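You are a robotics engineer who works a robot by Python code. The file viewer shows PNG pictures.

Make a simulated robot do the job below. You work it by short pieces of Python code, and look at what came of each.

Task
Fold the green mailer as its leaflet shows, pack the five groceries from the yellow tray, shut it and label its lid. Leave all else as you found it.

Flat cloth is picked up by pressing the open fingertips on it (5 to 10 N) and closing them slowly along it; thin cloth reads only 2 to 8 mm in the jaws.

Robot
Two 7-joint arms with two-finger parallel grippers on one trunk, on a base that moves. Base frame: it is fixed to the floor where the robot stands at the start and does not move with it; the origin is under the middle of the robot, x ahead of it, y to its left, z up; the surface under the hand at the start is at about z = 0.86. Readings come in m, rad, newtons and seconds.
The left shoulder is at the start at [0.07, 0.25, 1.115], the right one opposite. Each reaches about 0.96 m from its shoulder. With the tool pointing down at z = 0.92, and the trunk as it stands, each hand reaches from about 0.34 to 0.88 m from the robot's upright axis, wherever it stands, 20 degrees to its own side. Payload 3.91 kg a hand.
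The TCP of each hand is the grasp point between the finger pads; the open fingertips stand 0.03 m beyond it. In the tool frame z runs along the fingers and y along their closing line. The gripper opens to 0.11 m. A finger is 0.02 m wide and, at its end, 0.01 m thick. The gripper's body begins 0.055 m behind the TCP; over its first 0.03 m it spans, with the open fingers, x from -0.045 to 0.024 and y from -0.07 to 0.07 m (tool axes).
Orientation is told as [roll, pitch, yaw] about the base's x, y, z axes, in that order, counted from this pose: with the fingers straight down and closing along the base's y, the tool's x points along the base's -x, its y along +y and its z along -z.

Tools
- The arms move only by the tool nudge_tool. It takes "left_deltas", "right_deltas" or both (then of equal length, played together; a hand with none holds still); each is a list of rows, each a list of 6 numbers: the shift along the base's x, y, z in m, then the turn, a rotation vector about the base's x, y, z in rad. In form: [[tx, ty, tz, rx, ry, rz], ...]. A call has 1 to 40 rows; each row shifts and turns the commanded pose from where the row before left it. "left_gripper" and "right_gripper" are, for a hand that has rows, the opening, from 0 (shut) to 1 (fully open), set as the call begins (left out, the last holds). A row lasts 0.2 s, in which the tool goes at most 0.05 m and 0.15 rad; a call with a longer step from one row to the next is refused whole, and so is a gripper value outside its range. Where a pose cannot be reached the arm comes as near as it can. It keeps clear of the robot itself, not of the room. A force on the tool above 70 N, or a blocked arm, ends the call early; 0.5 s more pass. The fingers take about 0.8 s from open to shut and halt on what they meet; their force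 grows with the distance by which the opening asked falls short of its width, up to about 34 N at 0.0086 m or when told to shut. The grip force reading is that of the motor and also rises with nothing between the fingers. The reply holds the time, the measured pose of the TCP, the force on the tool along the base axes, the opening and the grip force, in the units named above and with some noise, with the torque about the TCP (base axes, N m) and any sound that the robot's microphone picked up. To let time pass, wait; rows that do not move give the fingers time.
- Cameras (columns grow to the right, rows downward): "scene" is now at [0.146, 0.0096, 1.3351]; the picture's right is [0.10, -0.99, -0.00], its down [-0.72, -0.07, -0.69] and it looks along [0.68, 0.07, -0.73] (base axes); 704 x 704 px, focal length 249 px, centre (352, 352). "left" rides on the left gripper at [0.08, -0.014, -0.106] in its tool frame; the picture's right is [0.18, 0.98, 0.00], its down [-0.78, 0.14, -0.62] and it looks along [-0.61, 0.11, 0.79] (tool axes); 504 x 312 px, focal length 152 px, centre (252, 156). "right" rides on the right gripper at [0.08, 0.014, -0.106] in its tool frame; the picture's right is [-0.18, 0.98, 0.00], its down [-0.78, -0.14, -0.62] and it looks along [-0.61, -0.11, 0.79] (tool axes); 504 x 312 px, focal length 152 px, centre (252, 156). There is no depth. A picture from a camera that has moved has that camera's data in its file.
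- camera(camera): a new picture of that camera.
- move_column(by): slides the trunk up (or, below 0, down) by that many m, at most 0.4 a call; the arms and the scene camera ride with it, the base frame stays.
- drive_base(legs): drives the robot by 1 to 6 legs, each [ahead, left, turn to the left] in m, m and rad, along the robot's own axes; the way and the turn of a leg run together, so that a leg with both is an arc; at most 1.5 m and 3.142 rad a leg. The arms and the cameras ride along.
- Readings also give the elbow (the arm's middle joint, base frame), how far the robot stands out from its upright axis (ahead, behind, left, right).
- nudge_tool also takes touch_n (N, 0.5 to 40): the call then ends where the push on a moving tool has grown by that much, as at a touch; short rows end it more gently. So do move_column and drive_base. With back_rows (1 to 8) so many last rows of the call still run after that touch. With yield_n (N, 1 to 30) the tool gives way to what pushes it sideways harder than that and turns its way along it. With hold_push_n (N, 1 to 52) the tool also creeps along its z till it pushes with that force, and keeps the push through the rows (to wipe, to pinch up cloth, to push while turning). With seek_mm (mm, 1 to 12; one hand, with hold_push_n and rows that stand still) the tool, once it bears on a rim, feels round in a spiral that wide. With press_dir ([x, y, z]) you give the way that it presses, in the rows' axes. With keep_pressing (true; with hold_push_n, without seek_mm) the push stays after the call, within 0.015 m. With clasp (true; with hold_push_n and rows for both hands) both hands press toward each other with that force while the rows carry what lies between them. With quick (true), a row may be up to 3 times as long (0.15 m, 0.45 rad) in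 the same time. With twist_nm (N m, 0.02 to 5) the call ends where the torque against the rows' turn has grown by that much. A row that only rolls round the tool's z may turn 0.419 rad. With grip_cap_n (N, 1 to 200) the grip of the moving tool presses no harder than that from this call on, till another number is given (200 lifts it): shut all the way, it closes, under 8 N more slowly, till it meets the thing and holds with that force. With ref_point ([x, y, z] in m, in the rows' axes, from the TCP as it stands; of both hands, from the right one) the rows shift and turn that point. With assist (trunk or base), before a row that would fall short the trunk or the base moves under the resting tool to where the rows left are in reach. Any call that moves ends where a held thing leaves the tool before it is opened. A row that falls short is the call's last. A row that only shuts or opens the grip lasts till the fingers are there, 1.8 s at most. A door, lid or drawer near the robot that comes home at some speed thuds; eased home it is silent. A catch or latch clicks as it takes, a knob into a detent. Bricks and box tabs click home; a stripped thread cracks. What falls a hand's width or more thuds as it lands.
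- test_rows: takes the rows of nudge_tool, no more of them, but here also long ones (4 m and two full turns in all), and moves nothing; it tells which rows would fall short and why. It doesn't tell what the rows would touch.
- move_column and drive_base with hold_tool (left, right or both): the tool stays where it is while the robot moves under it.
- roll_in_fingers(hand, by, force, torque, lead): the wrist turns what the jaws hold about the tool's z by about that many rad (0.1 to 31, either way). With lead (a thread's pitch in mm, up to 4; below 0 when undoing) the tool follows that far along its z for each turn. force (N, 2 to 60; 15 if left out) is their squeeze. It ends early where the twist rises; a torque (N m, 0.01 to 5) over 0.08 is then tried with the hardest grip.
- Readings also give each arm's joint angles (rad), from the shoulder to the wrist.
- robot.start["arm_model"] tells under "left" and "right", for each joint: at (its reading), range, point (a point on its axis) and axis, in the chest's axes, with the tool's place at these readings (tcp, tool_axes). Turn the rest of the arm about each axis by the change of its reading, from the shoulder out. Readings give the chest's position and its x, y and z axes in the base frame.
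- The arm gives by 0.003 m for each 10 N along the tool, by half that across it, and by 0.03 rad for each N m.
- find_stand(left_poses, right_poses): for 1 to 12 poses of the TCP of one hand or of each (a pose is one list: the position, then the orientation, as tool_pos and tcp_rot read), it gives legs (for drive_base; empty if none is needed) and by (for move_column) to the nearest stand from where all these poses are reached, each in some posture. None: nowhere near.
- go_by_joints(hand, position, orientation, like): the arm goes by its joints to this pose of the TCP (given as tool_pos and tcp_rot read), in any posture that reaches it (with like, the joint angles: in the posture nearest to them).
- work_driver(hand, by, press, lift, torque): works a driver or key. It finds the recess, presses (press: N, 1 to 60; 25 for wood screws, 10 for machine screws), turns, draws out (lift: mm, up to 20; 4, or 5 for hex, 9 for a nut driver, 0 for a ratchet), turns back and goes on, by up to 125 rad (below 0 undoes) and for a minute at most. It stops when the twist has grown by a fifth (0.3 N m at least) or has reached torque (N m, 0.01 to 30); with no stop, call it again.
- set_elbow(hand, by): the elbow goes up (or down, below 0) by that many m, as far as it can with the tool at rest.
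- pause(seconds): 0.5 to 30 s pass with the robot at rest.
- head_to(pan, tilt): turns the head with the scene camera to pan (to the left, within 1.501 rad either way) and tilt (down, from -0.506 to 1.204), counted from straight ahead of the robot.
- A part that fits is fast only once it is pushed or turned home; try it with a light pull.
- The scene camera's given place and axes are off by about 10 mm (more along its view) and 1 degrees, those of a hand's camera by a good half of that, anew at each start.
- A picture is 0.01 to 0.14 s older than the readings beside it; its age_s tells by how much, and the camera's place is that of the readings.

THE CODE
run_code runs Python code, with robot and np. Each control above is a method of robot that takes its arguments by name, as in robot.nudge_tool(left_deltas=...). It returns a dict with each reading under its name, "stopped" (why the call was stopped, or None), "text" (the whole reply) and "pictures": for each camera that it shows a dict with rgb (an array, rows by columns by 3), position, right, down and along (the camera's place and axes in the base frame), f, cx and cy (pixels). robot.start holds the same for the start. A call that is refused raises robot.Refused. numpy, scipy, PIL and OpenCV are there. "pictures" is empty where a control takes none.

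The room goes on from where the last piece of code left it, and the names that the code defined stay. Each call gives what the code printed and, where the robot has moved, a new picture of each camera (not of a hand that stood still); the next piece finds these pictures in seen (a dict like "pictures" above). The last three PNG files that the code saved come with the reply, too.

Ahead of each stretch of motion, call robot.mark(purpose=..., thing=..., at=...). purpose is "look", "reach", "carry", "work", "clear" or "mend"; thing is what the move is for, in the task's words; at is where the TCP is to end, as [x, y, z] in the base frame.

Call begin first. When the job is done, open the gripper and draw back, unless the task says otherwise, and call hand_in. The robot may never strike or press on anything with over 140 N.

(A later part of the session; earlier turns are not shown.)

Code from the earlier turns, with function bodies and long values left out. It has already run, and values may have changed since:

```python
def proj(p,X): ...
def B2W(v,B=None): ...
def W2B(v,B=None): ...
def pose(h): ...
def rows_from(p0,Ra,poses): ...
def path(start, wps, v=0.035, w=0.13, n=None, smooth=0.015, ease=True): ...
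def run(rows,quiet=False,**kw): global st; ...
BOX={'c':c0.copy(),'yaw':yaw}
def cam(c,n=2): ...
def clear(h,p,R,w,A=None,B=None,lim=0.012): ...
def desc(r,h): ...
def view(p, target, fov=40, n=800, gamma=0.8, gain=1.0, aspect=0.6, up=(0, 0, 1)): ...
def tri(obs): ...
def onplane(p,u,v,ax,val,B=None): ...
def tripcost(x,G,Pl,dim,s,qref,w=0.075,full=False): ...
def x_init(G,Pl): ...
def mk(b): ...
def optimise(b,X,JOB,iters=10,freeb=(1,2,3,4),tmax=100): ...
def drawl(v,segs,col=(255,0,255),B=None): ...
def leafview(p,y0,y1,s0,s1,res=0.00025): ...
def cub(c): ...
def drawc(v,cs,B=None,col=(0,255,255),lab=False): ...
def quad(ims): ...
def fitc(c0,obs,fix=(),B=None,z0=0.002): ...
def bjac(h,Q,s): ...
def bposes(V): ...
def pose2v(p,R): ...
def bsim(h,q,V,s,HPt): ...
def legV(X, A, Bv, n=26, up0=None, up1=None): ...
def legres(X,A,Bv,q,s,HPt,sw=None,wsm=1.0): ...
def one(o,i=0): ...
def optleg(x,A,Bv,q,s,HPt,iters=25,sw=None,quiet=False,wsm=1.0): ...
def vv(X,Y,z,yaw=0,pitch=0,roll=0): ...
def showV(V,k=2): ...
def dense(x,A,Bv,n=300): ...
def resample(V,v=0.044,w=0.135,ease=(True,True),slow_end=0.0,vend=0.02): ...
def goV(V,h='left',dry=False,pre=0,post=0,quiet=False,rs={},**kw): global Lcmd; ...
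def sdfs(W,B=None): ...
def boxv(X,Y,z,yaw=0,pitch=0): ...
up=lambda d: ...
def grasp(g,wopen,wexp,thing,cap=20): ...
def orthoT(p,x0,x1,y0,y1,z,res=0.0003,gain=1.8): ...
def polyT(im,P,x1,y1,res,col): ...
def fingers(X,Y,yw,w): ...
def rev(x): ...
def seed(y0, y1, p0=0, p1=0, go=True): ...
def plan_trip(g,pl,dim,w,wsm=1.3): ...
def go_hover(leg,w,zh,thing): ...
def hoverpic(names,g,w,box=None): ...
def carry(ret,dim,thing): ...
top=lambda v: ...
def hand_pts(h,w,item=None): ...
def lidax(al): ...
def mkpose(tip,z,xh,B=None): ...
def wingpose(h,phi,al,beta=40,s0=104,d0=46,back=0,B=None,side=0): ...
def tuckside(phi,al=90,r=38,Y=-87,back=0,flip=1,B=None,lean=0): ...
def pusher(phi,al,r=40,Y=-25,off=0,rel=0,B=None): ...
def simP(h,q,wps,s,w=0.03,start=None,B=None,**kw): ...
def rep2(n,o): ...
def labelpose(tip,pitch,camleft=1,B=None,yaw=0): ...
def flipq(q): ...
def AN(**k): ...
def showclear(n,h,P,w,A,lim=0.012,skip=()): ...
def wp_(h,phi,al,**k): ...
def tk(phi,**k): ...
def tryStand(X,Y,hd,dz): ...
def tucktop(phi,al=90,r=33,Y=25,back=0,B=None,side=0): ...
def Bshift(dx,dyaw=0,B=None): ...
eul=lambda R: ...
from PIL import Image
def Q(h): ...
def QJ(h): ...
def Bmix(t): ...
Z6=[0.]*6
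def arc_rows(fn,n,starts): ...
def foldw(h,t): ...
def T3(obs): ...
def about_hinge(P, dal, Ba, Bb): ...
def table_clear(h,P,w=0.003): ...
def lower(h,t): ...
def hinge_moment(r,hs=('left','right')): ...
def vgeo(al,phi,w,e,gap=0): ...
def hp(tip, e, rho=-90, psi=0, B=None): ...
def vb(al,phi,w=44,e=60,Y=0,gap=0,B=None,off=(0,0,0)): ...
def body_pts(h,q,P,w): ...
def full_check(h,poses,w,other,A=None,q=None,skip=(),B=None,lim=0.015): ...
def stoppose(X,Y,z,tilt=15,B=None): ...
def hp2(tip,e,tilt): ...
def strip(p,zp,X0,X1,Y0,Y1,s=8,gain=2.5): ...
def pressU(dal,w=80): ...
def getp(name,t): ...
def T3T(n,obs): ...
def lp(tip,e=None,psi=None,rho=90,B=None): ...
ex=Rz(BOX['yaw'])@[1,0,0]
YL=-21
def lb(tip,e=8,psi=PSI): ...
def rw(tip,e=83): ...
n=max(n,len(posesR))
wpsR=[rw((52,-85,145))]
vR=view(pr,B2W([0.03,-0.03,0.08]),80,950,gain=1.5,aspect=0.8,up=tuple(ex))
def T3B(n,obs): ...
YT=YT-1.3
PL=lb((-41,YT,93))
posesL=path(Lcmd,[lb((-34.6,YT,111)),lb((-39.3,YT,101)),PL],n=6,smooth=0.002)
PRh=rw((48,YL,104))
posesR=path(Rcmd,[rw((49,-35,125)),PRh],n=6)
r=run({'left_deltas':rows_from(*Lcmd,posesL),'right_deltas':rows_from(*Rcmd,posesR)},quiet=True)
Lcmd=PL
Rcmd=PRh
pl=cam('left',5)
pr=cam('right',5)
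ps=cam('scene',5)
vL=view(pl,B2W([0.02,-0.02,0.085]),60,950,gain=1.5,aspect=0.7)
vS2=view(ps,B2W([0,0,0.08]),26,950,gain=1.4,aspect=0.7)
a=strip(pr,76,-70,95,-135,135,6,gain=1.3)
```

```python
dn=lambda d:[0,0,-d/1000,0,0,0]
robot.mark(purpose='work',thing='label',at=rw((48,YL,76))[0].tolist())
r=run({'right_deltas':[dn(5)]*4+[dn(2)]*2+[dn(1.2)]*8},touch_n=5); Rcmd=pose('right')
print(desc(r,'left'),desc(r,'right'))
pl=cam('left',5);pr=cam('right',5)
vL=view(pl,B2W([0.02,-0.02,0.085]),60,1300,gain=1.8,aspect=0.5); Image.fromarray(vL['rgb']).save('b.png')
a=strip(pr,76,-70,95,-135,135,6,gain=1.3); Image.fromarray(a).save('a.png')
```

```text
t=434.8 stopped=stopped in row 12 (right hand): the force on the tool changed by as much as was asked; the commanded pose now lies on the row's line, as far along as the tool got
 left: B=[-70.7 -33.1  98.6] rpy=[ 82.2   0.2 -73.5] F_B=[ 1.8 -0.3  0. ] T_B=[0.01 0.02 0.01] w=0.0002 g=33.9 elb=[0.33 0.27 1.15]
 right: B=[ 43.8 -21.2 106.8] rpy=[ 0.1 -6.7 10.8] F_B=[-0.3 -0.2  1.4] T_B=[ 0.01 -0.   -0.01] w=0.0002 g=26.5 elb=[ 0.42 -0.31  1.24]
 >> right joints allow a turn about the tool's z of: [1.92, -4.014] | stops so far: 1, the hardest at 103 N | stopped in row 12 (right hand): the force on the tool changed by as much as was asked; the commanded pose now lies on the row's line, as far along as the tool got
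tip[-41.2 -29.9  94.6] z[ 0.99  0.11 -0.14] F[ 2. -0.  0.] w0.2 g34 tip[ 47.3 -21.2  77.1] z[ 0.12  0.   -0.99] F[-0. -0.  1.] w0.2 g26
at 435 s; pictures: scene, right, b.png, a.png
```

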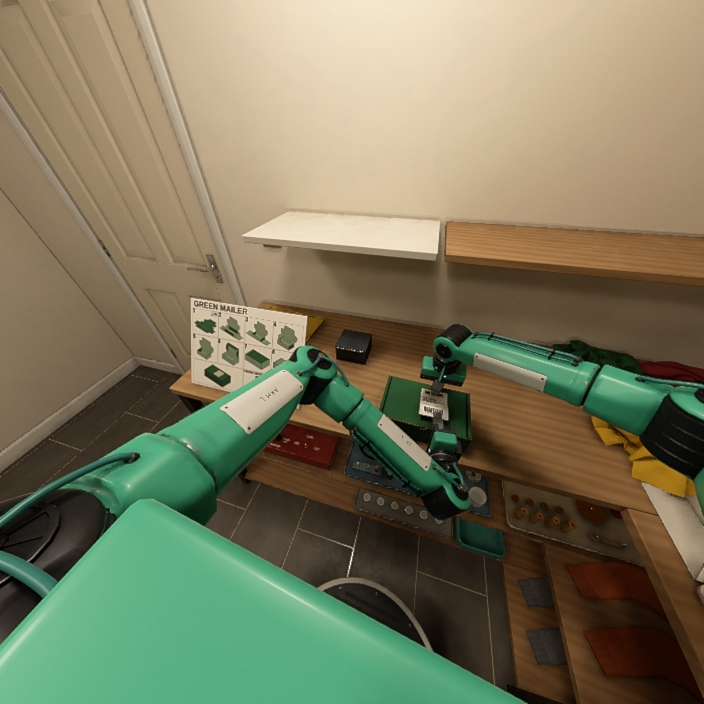

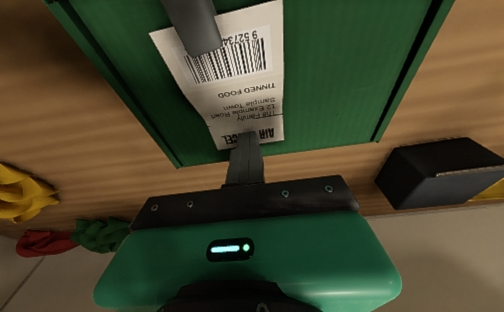

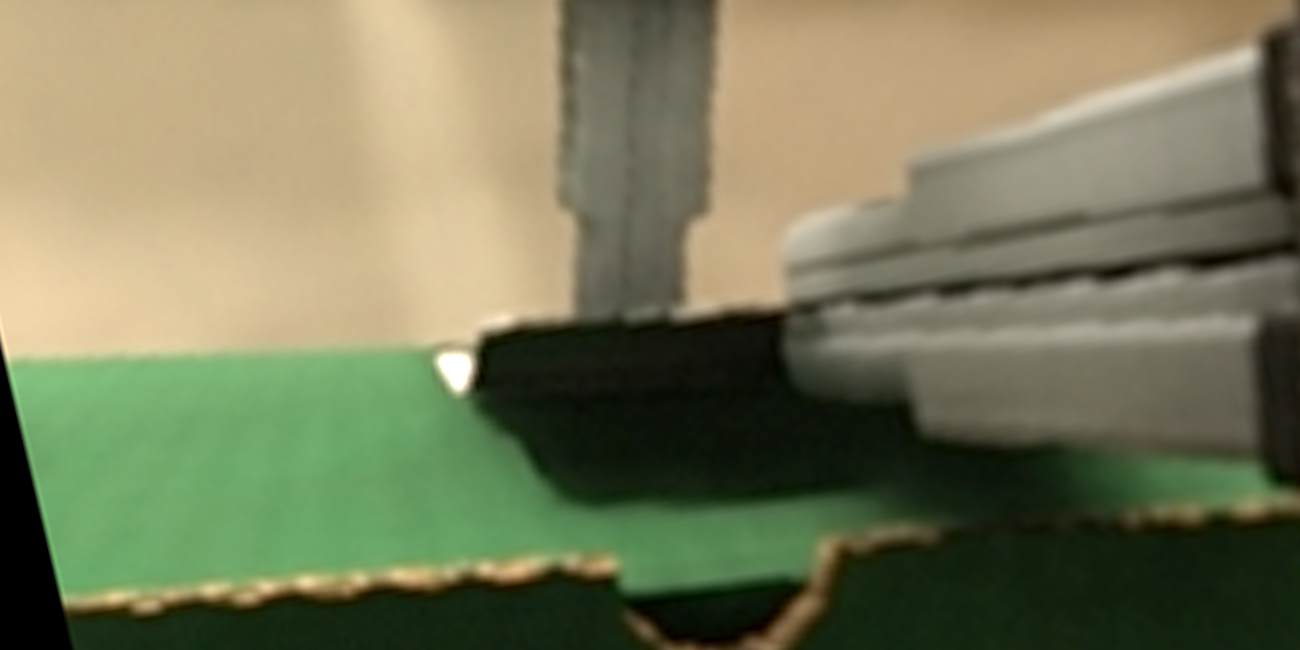

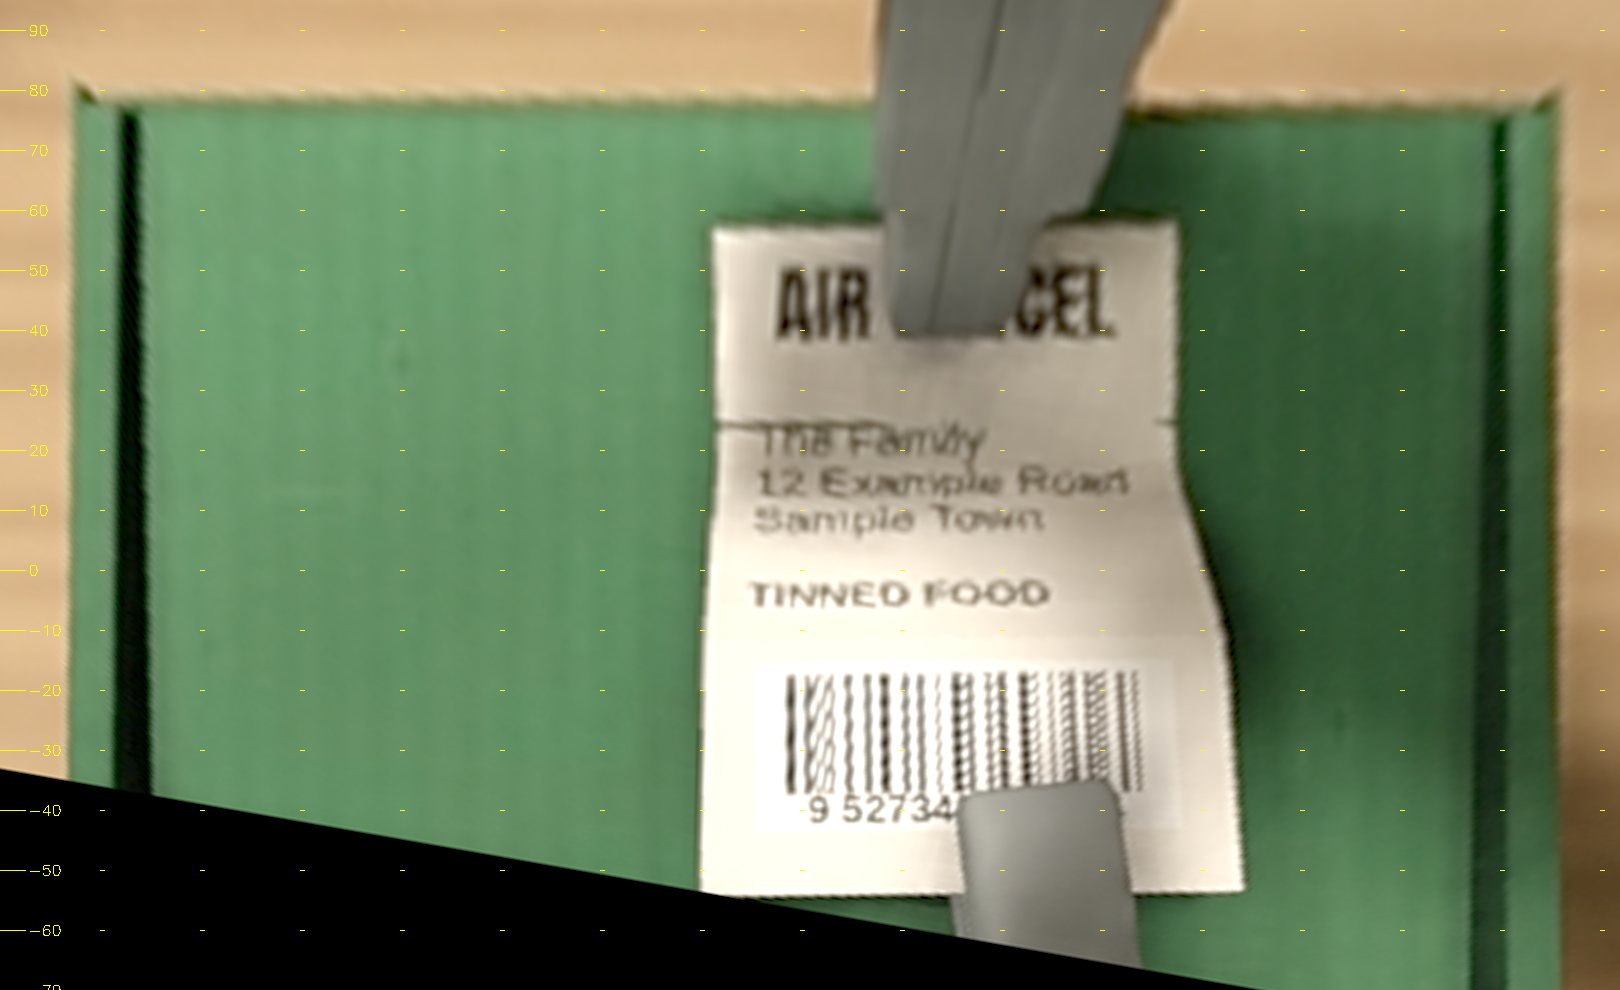

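```python
pr=cam('right',8)
a=strip(pr,76,-15,65,-68,28,18,gain=1.3); Image.fromarray(a).save('a.png')
u=proj(pr,B2W([0.024,0.008,0.076])); print(u)
rgb=np.asarray(pr['rgb']); x0,y0=int(u[0])-60,int(u[1])-25
Image.fromarray(np.clip(rgb[y0:y0+60,x0:x0+90]*1.3,0,255).astype(np.uint8)).resize((1440,960),Image.NEAREST).save('b.png')
print(rgb[int(u[1])-3:int(u[1])+4,int(u[0])].round())
```

```text
[274.8437 115.1401]
[[114 104  86]
 [114 104  88]
 [ 71  63  47]
 [ 56  48  32]
 [120 110  93]
 [123 112  94]
 [123 111  92]]
at 435 s; pictures: a.png, b.png
```

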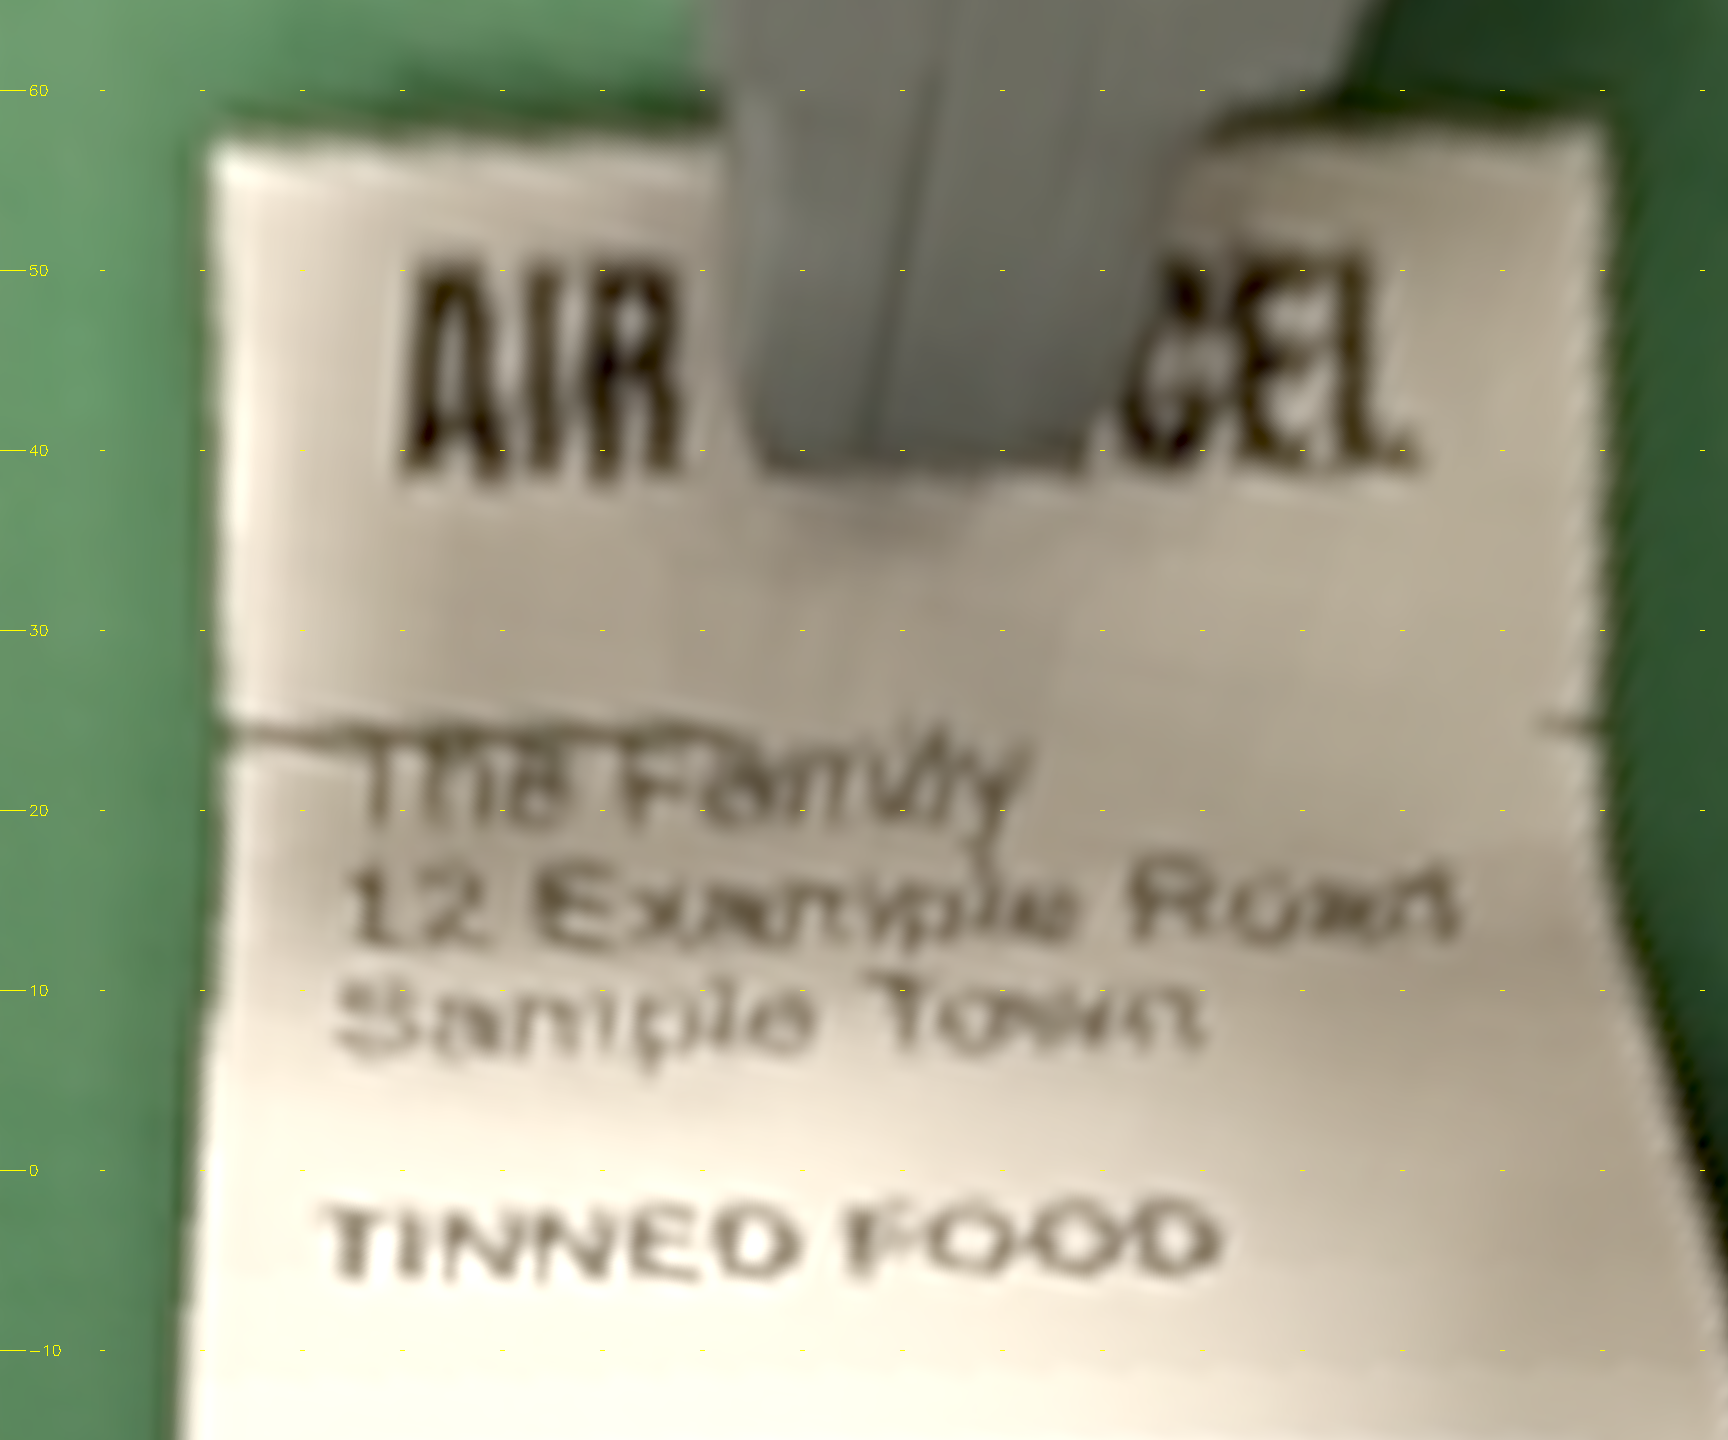

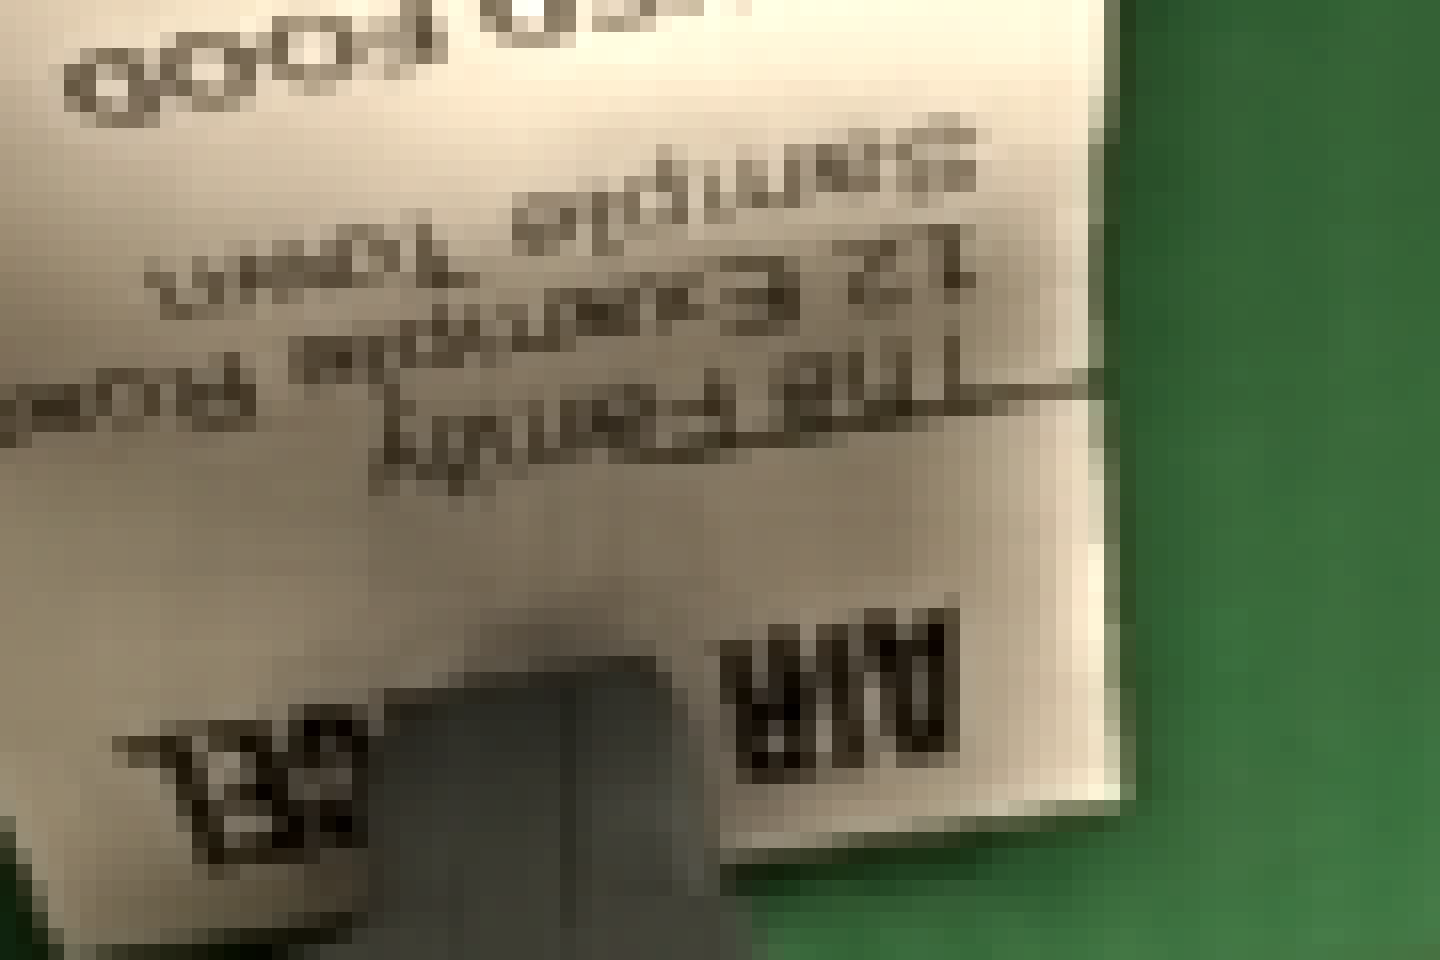

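```python
PB=lb((-86,YL+4,50),psi=-12)
wps=[lb((-66,YT-1,98)),lb((-96,YT+3,97),psi=0),lb((-99,YL+5,66),psi=-9),PB]
posesL=path(Lcmd,wps,v=0.022,smooth=0.008)
o3=full_check('left',posesL,0.01,(QJ('right'),Rcmd,0.0),lim=0.008)
fine=path(Lcmd,wps,n=30,smooth=0.008); print([min(list(clear('left',*P,0.01,lim=0.02).values())+[20]) for P in fine])
oR3=full_check('right',path(Rcmd,[rw((-46,YL,77))],n=5),0.0,(o3['q'][-1],PB,0.01),skip=('lid',))
rows={'left_deltas':[Z6]+rows_from(*Lcmd,posesL)}; t=robot.test_rows(**rows)['text']; print(t)
if 'every row' in t and o3['lim'].min()>0.05:
    robot.mark(purpose='work',thing='label',at=Rcmd[0].tolist())
    r=run({'right_deltas':[Z6]*3},hold_push_n=6,press_dir=[0,0,-1],keep_pressing=True,quiet=True); print(desc(r,'right'))
    robot.mark(purpose='reach',thing='front wall of the green mailer',at=PB[0].tolist())
    r=run(rows,left_gripper=0.09); Lcmd=PB; Rcmd=pose('right')
    print(desc(r,'left'),desc(r,'right'))
    pl=cam('left',5);pr=cam('right',5);ps=cam('scene',5)
    vL=view(pl,B2W([-0.06,-0.02,0.07]),70,950,gain=2,aspect=0.7); vS2=view(ps,B2W([0,0,0.08]),26,950,gain=1.4,aspect=0.7)
    Image.fromarray(np.hstack([vL['rgb'],vS2['rgb']])).save('b.png')
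    a=strip(pr,76,-70,95,-135,135,6,gain=1.3); Image.fromarray(a).save('a.png')
```

```text
left       swd 0.49-0.54 q [ 1.2  0.2 -2.3  1.8 -0.4 -1.7  0.6]  | lim 0.08 j 6 err 0.0 swivel 85 76 elbow z 0.29 0.3 n 7
   other arm 54 @ 0 table 34 @ 6 {'F-:F': (4, 0), 'f-:lid': (5, 0), 'F-:lid': (2, 0), 'f-:tuck': (8, 0), 'F-:tuck': (3, 0), 'f+:F': (4, 6), 'f-:F': (6, 6), 'f+:tuck': (7, 6)}
[1, 2, 3, 6, 7, 7, 7, 8, 8, 9, 11, 14, 17, 19, 20, 20, 20, 20, 19, 19, 19, 19, 18, 17, 15, 13, 10, 8, 5, 4]
  right      swd 0.56-0.64 q [ 1.4  0.3 -1.8  1.6  1.3 -1.3  1.3]  | lim 0.64 j 2 err 0.1 swivel -85 -85 elbow z 0.38 0.39 n 5
   other arm 28 @ 4 table 77 @ 4 {}
every row is in reach
tip[ 47.2 -21.2  77. ] z[ 0.12  0.   -0.99] F[-1. -1.  5.] w0.2 g26
t=437.9 stopped=None
 left: B=[-115.8  -10.    54.6] rpy=[ 82.2   0.2 -91.6] F_B=[ 0.3 -0.4 -0.1] T_B=[ 0.   -0.03  0.  ] w=0.01 g=0.2 elb=[0.3  0.33 1.12]
 right: B=[ 43.6 -21.1 106.6] rpy=[ 0.1 -6.7 10.8] F_B=[-0.8 -1.6  6. ] T_B=[-0.03  0.06 -0.01] w=0.0002 g=26.9 elb=[ 0.42 -0.31  1.24]
 >> left joints allow a turn about the tool's z of: [3.84, -3.665] | stops so far: 1, the hardest at 103 N
tip[-86.7 -16.1  50.6] z[ 0.97 -0.2  -0.14] F[ 0. -0. -0.] w10.0 g0 tip[ 47.1 -21.1  76.9] z[ 0.12  0.   -0.99] F[-1. -2.  6.] w0.2 g27
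at 438 s; pictures: scene, left, b.png, a.png
```

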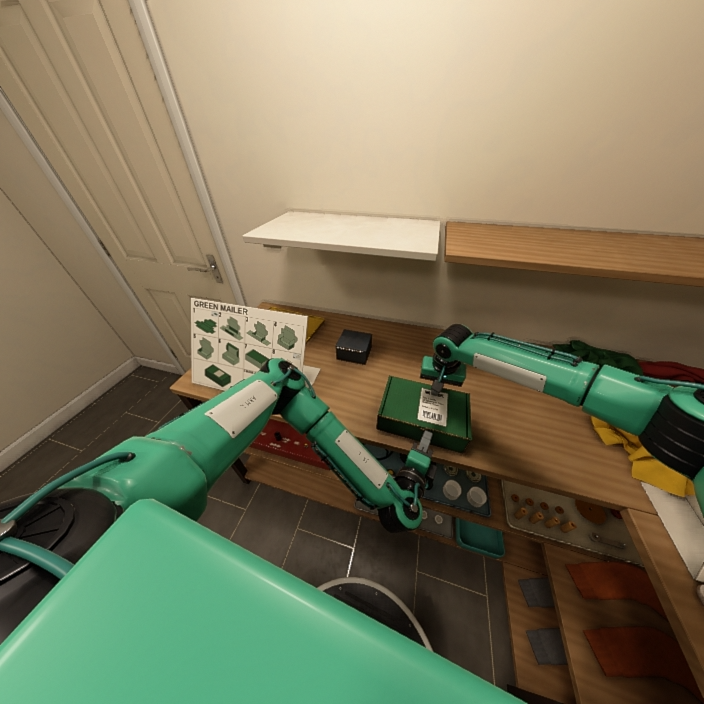

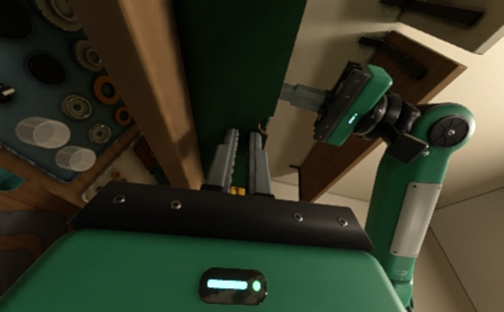

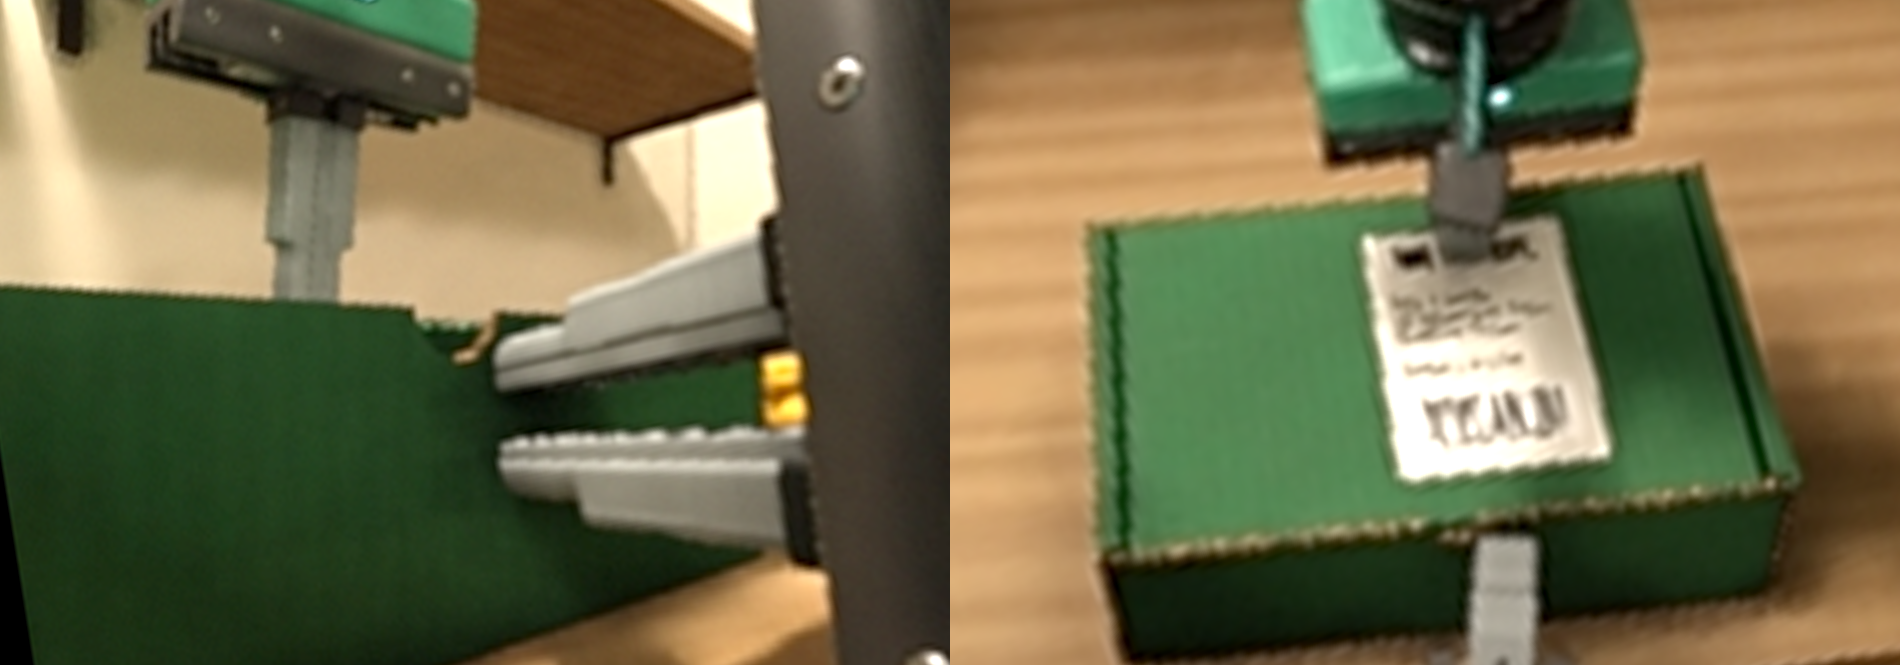

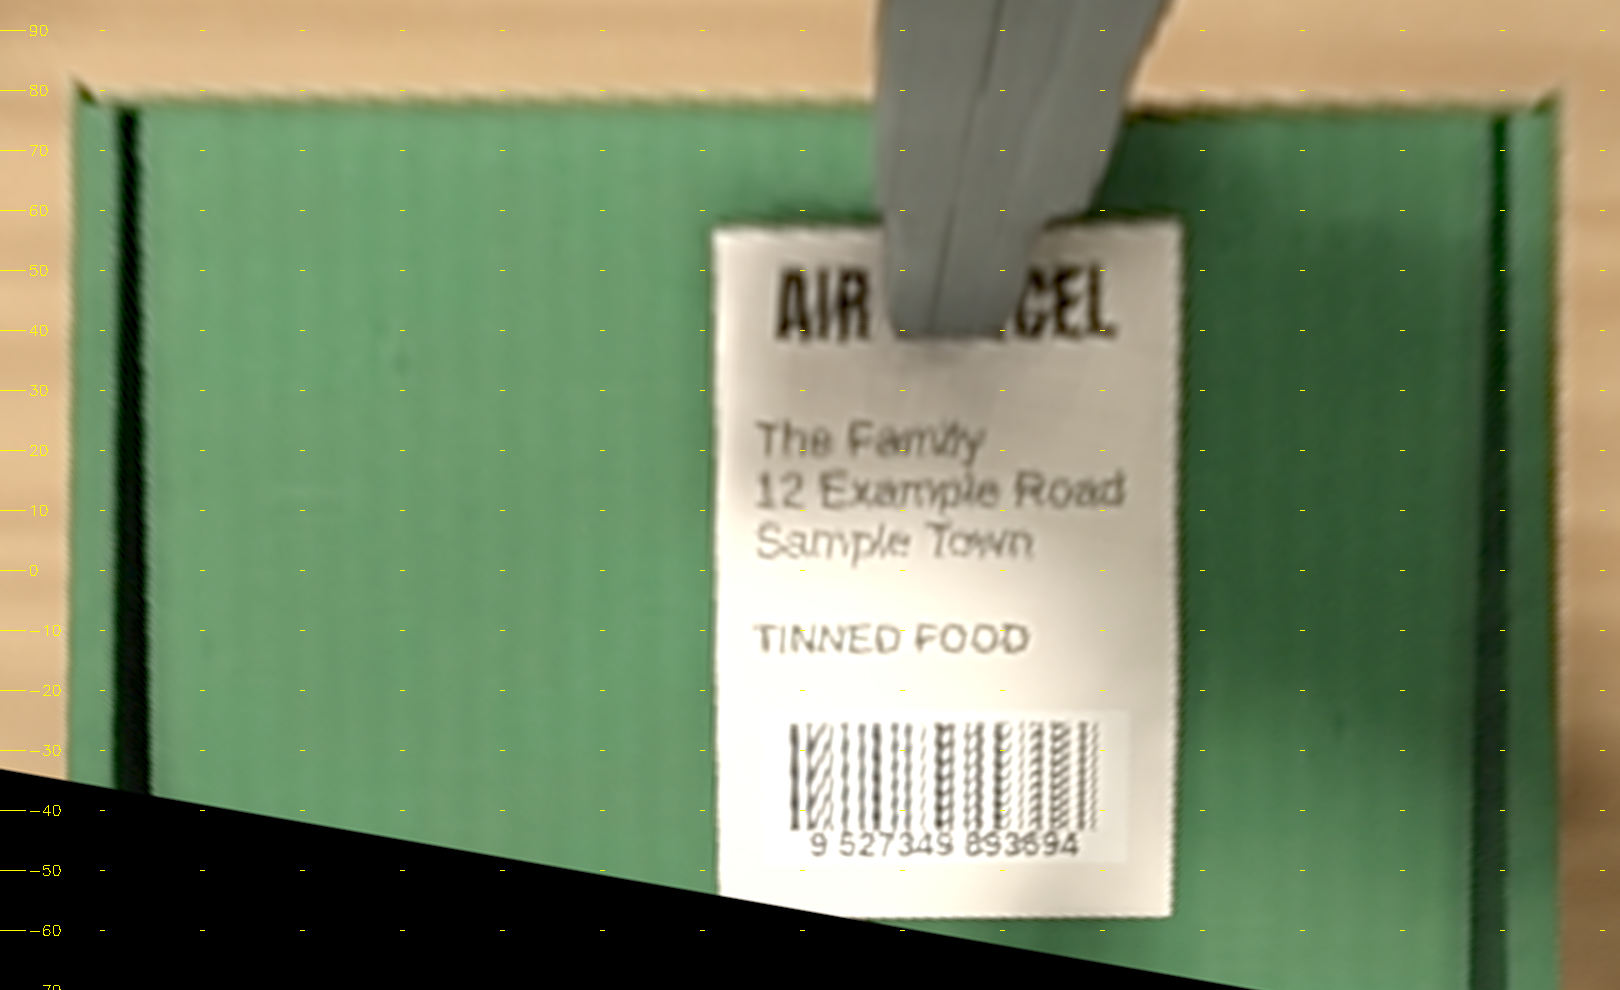

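```python
steps=[3,5]+[7]*11+[4]
robot.mark(purpose='work',thing='label',at=(Rcmd[0]-sum(steps)/1000*ex).tolist())
r=run({'right_deltas':[[*(-s/1000*ex),0,0,0] for s in steps]+[Z6]},hold_push_n=6,press_dir=[0,0,-1]); Rcmd=pose('right')
print(desc(r,'left'),desc(r,'right'))
pr=cam('right',5);ps=cam('scene',5);pl=cam('left',3)
vL=view(pl,B2W([-0.06,-0.02,0.07]),70,950,gain=2,aspect=0.7); vS2=view(ps,B2W([0,0,0.08]),26,950,gain=1.4,aspect=0.7)
Image.fromarray(np.hstack([vL['rgb'],vS2['rgb']])).save('b.png')
a=strip(pr,75,-95,95,-135,135,6,gain=1.3); Image.fromarray(a).save('a.png')
```

```text
t=441.2 stopped=None
 left: B=[-117.1  -10.4   55.7] rpy=[ 82.2   0.2 -91.6] F_B=[-3.6  0.9 -0.2] T_B=[ 0.   -0.04  0.03] w=0.0099 g=0.0 elb=[0.3  0.33 1.12]
 right: B=[-45.5 -21.3 104.3] rpy=[ 0.1 -6.9 10.7] F_B=[2.2 0.5 5.6] T_B=[ 0.01 -0.04  0.  ] w=0.0002 g=26.4 elb=[ 0.41 -0.35  1.24]
 >> right joints allow a turn about the tool's z of: [1.745, -4.189] | stops so far: 1, the hardest at 103 N
tip[-88.  -16.5  51.7] z[ 0.97 -0.2  -0.14] F[-4.  1. -0.] w9.9 g0 tip[-41.9 -21.3  74.6] z[ 0.12  0.   -0.99] F[2. 1. 6.] w0.2 g26
at 441 s; pictures: scene, right, b.png, a.png
```

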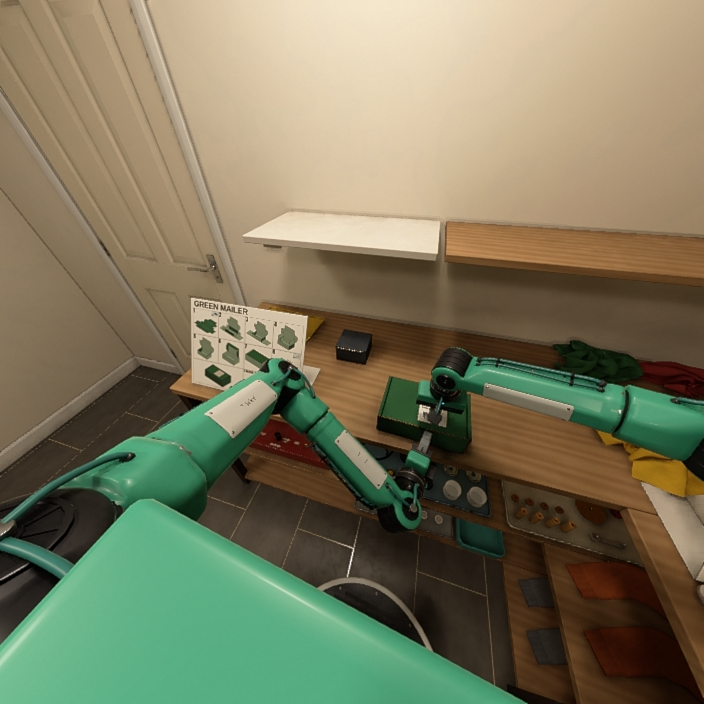

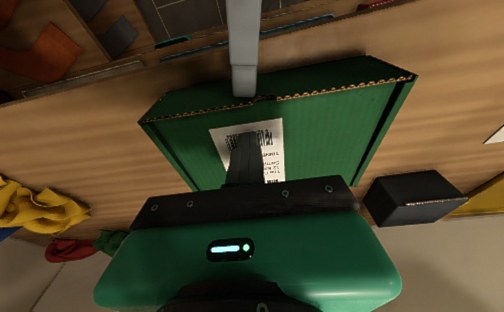

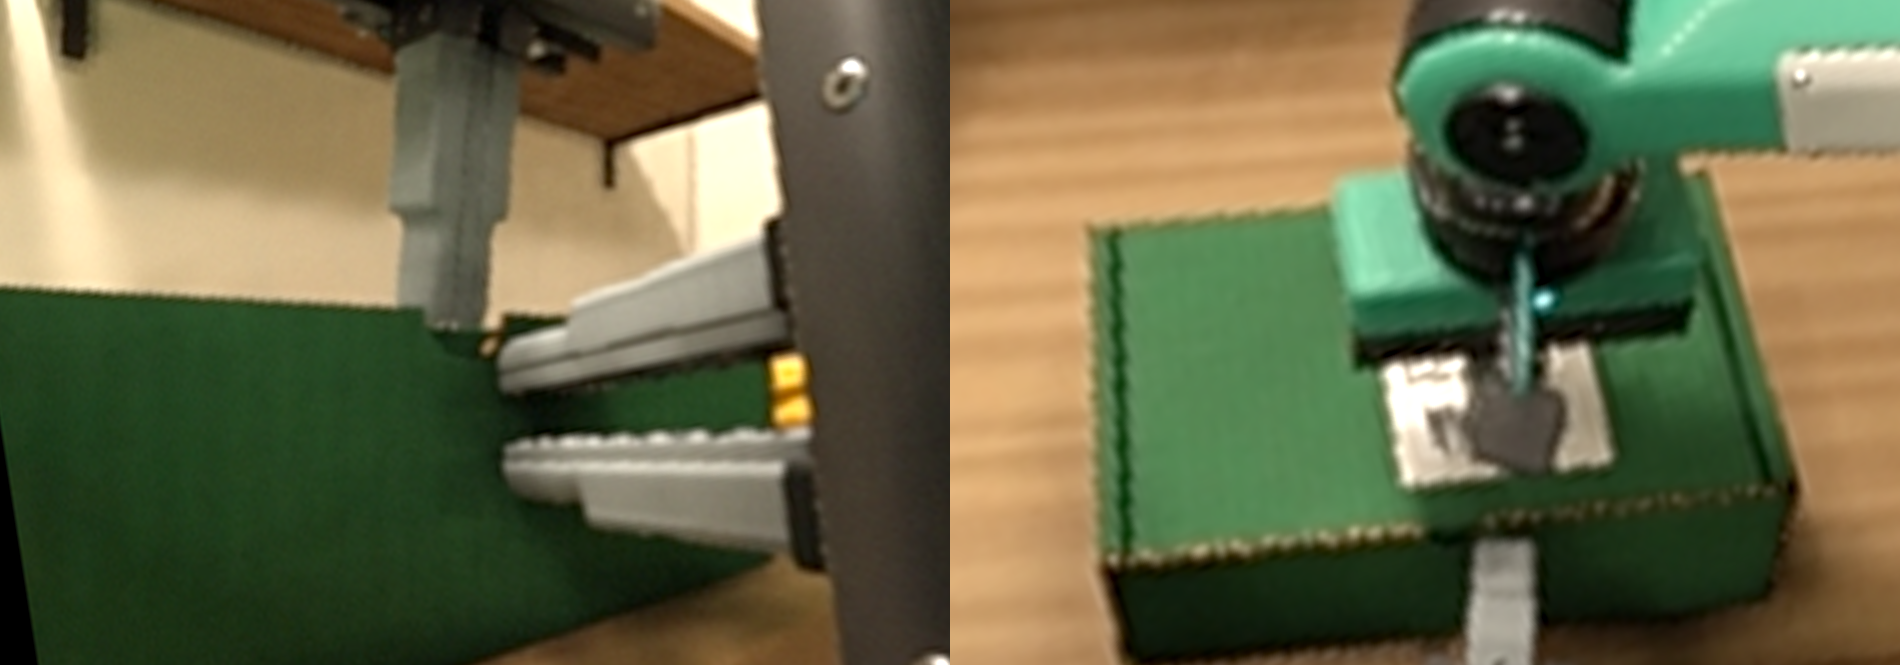

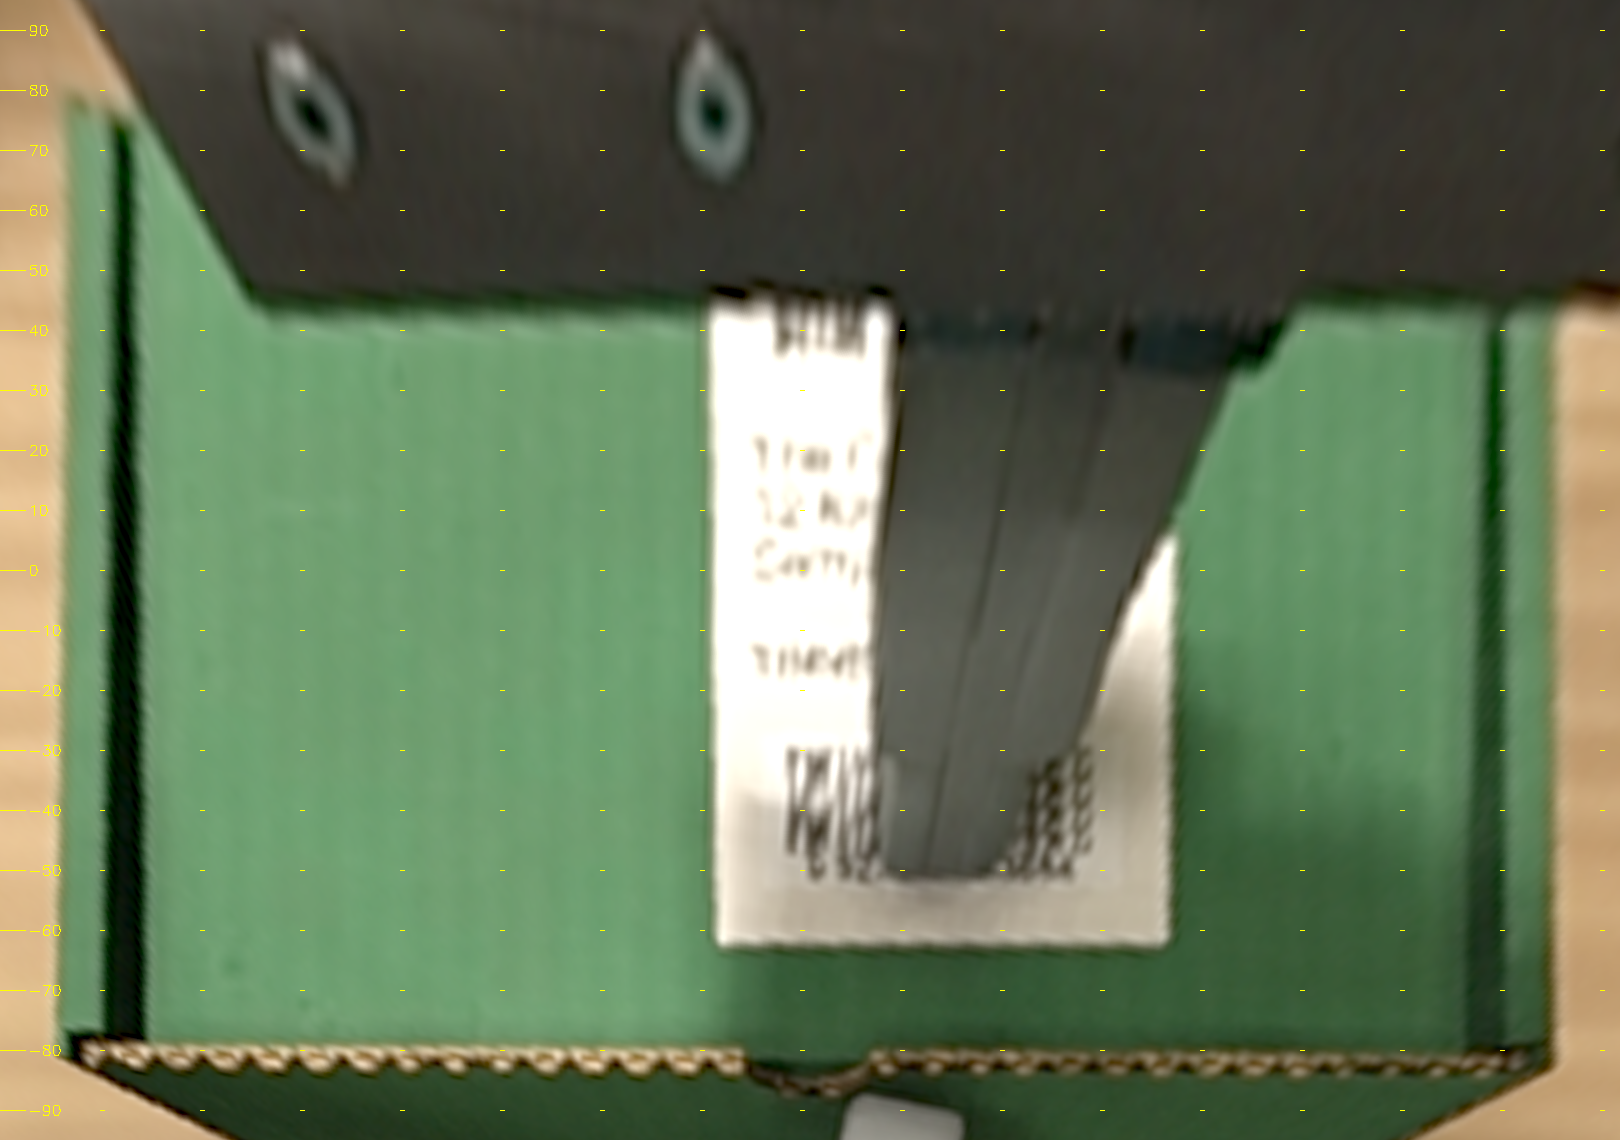

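```python
BOX['c']=BOX['c']-0.0025*ex
P0=rw((60,YL,78.5))
poses=path(Rcmd,[rw((-33,YL,88)),rw((50,YL,90)),P0],v=0.028,smooth=0.008)
print(len(poses),[ (W2B(p+0.03*R[:,2])*1000).round() for p,R in poses])
robot.mark(purpose='reach',thing='label',at=P0[0].tolist())
r=run({'right_deltas':rows_from(*Rcmd,poses)},right_gripper=0.41,quiet=True); Rcmd=P0; print(desc(r,'right'))
pr=cam('right',4); a=strip(pr,76,-70,95,-135,135,5,gain=1.3)
if np.linalg.norm(r['right_ft_force'])<10:
    steps=[0,0,3,5]+[7.5]*12+[4]
    robot.mark(purpose='work',thing='label',at=(Rcmd[0]-sum(steps)/1000*ex).tolist())
    r=run({'right_deltas':[[*(-s/1000*ex),0,0,0] for s in steps]+[Z6]},hold_push_n=10,press_dir=[0,0,-1]); Rcmd=pose('right')
    print(desc(r,'left'),desc(r,'right'))
pr=cam('right',4); b=strip(pr,75,-95,70,-135,135,5,gain=1.3); Image.fromarray(np.vstack([a,b])).save('a.png')
```

```text
6 [array([-34., -21.,  84.]), array([-14., -21.,  88.]), array([  9., -21.,  89.]), array([ 31., -21.,  90.]), array([ 52., -21.,  86.]), array([ 60., -21.,  78.])]
tip[ 58.6 -20.8  77.1] z[ 0.12  0.   -0.99] F[-0.  1.  2.] w45.0 g0
t=446.9 stopped=None
 left: B=[-112.9  -10.7   54.2] rpy=[ 82.3   0.2 -91.5] F_B=[-4.5  0.4  0.4] T_B=[-0.   -0.06  0.04] w=0.01 g=0.1 elb=[0.3  0.33 1.12]
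 right: B=[-45.1 -20.5 103.6] rpy=[ 0.  -7.5 10.3] F_B=[ 4.7 -0.2  9.7] T_B=[-0.03 -0.1   0.03] w=0.045 g=0.1 elb=[ 0.41 -0.35  1.23]
 >> right joints allow a turn about the tool's z of: [2.443, -4.189] | stops so far: 1, the hardest at 103 N
tip[-83.8 -16.8  50.2] z[ 0.97 -0.2  -0.13] F[-4.  0.  0.] w10.0 g0 tip[-41.2 -20.5  73.9] z[ 0.13 -0.   -0.99] F[ 5. -0. 10.] w45.0 g0
at 447 s; pictures: scene, right, a.png
```

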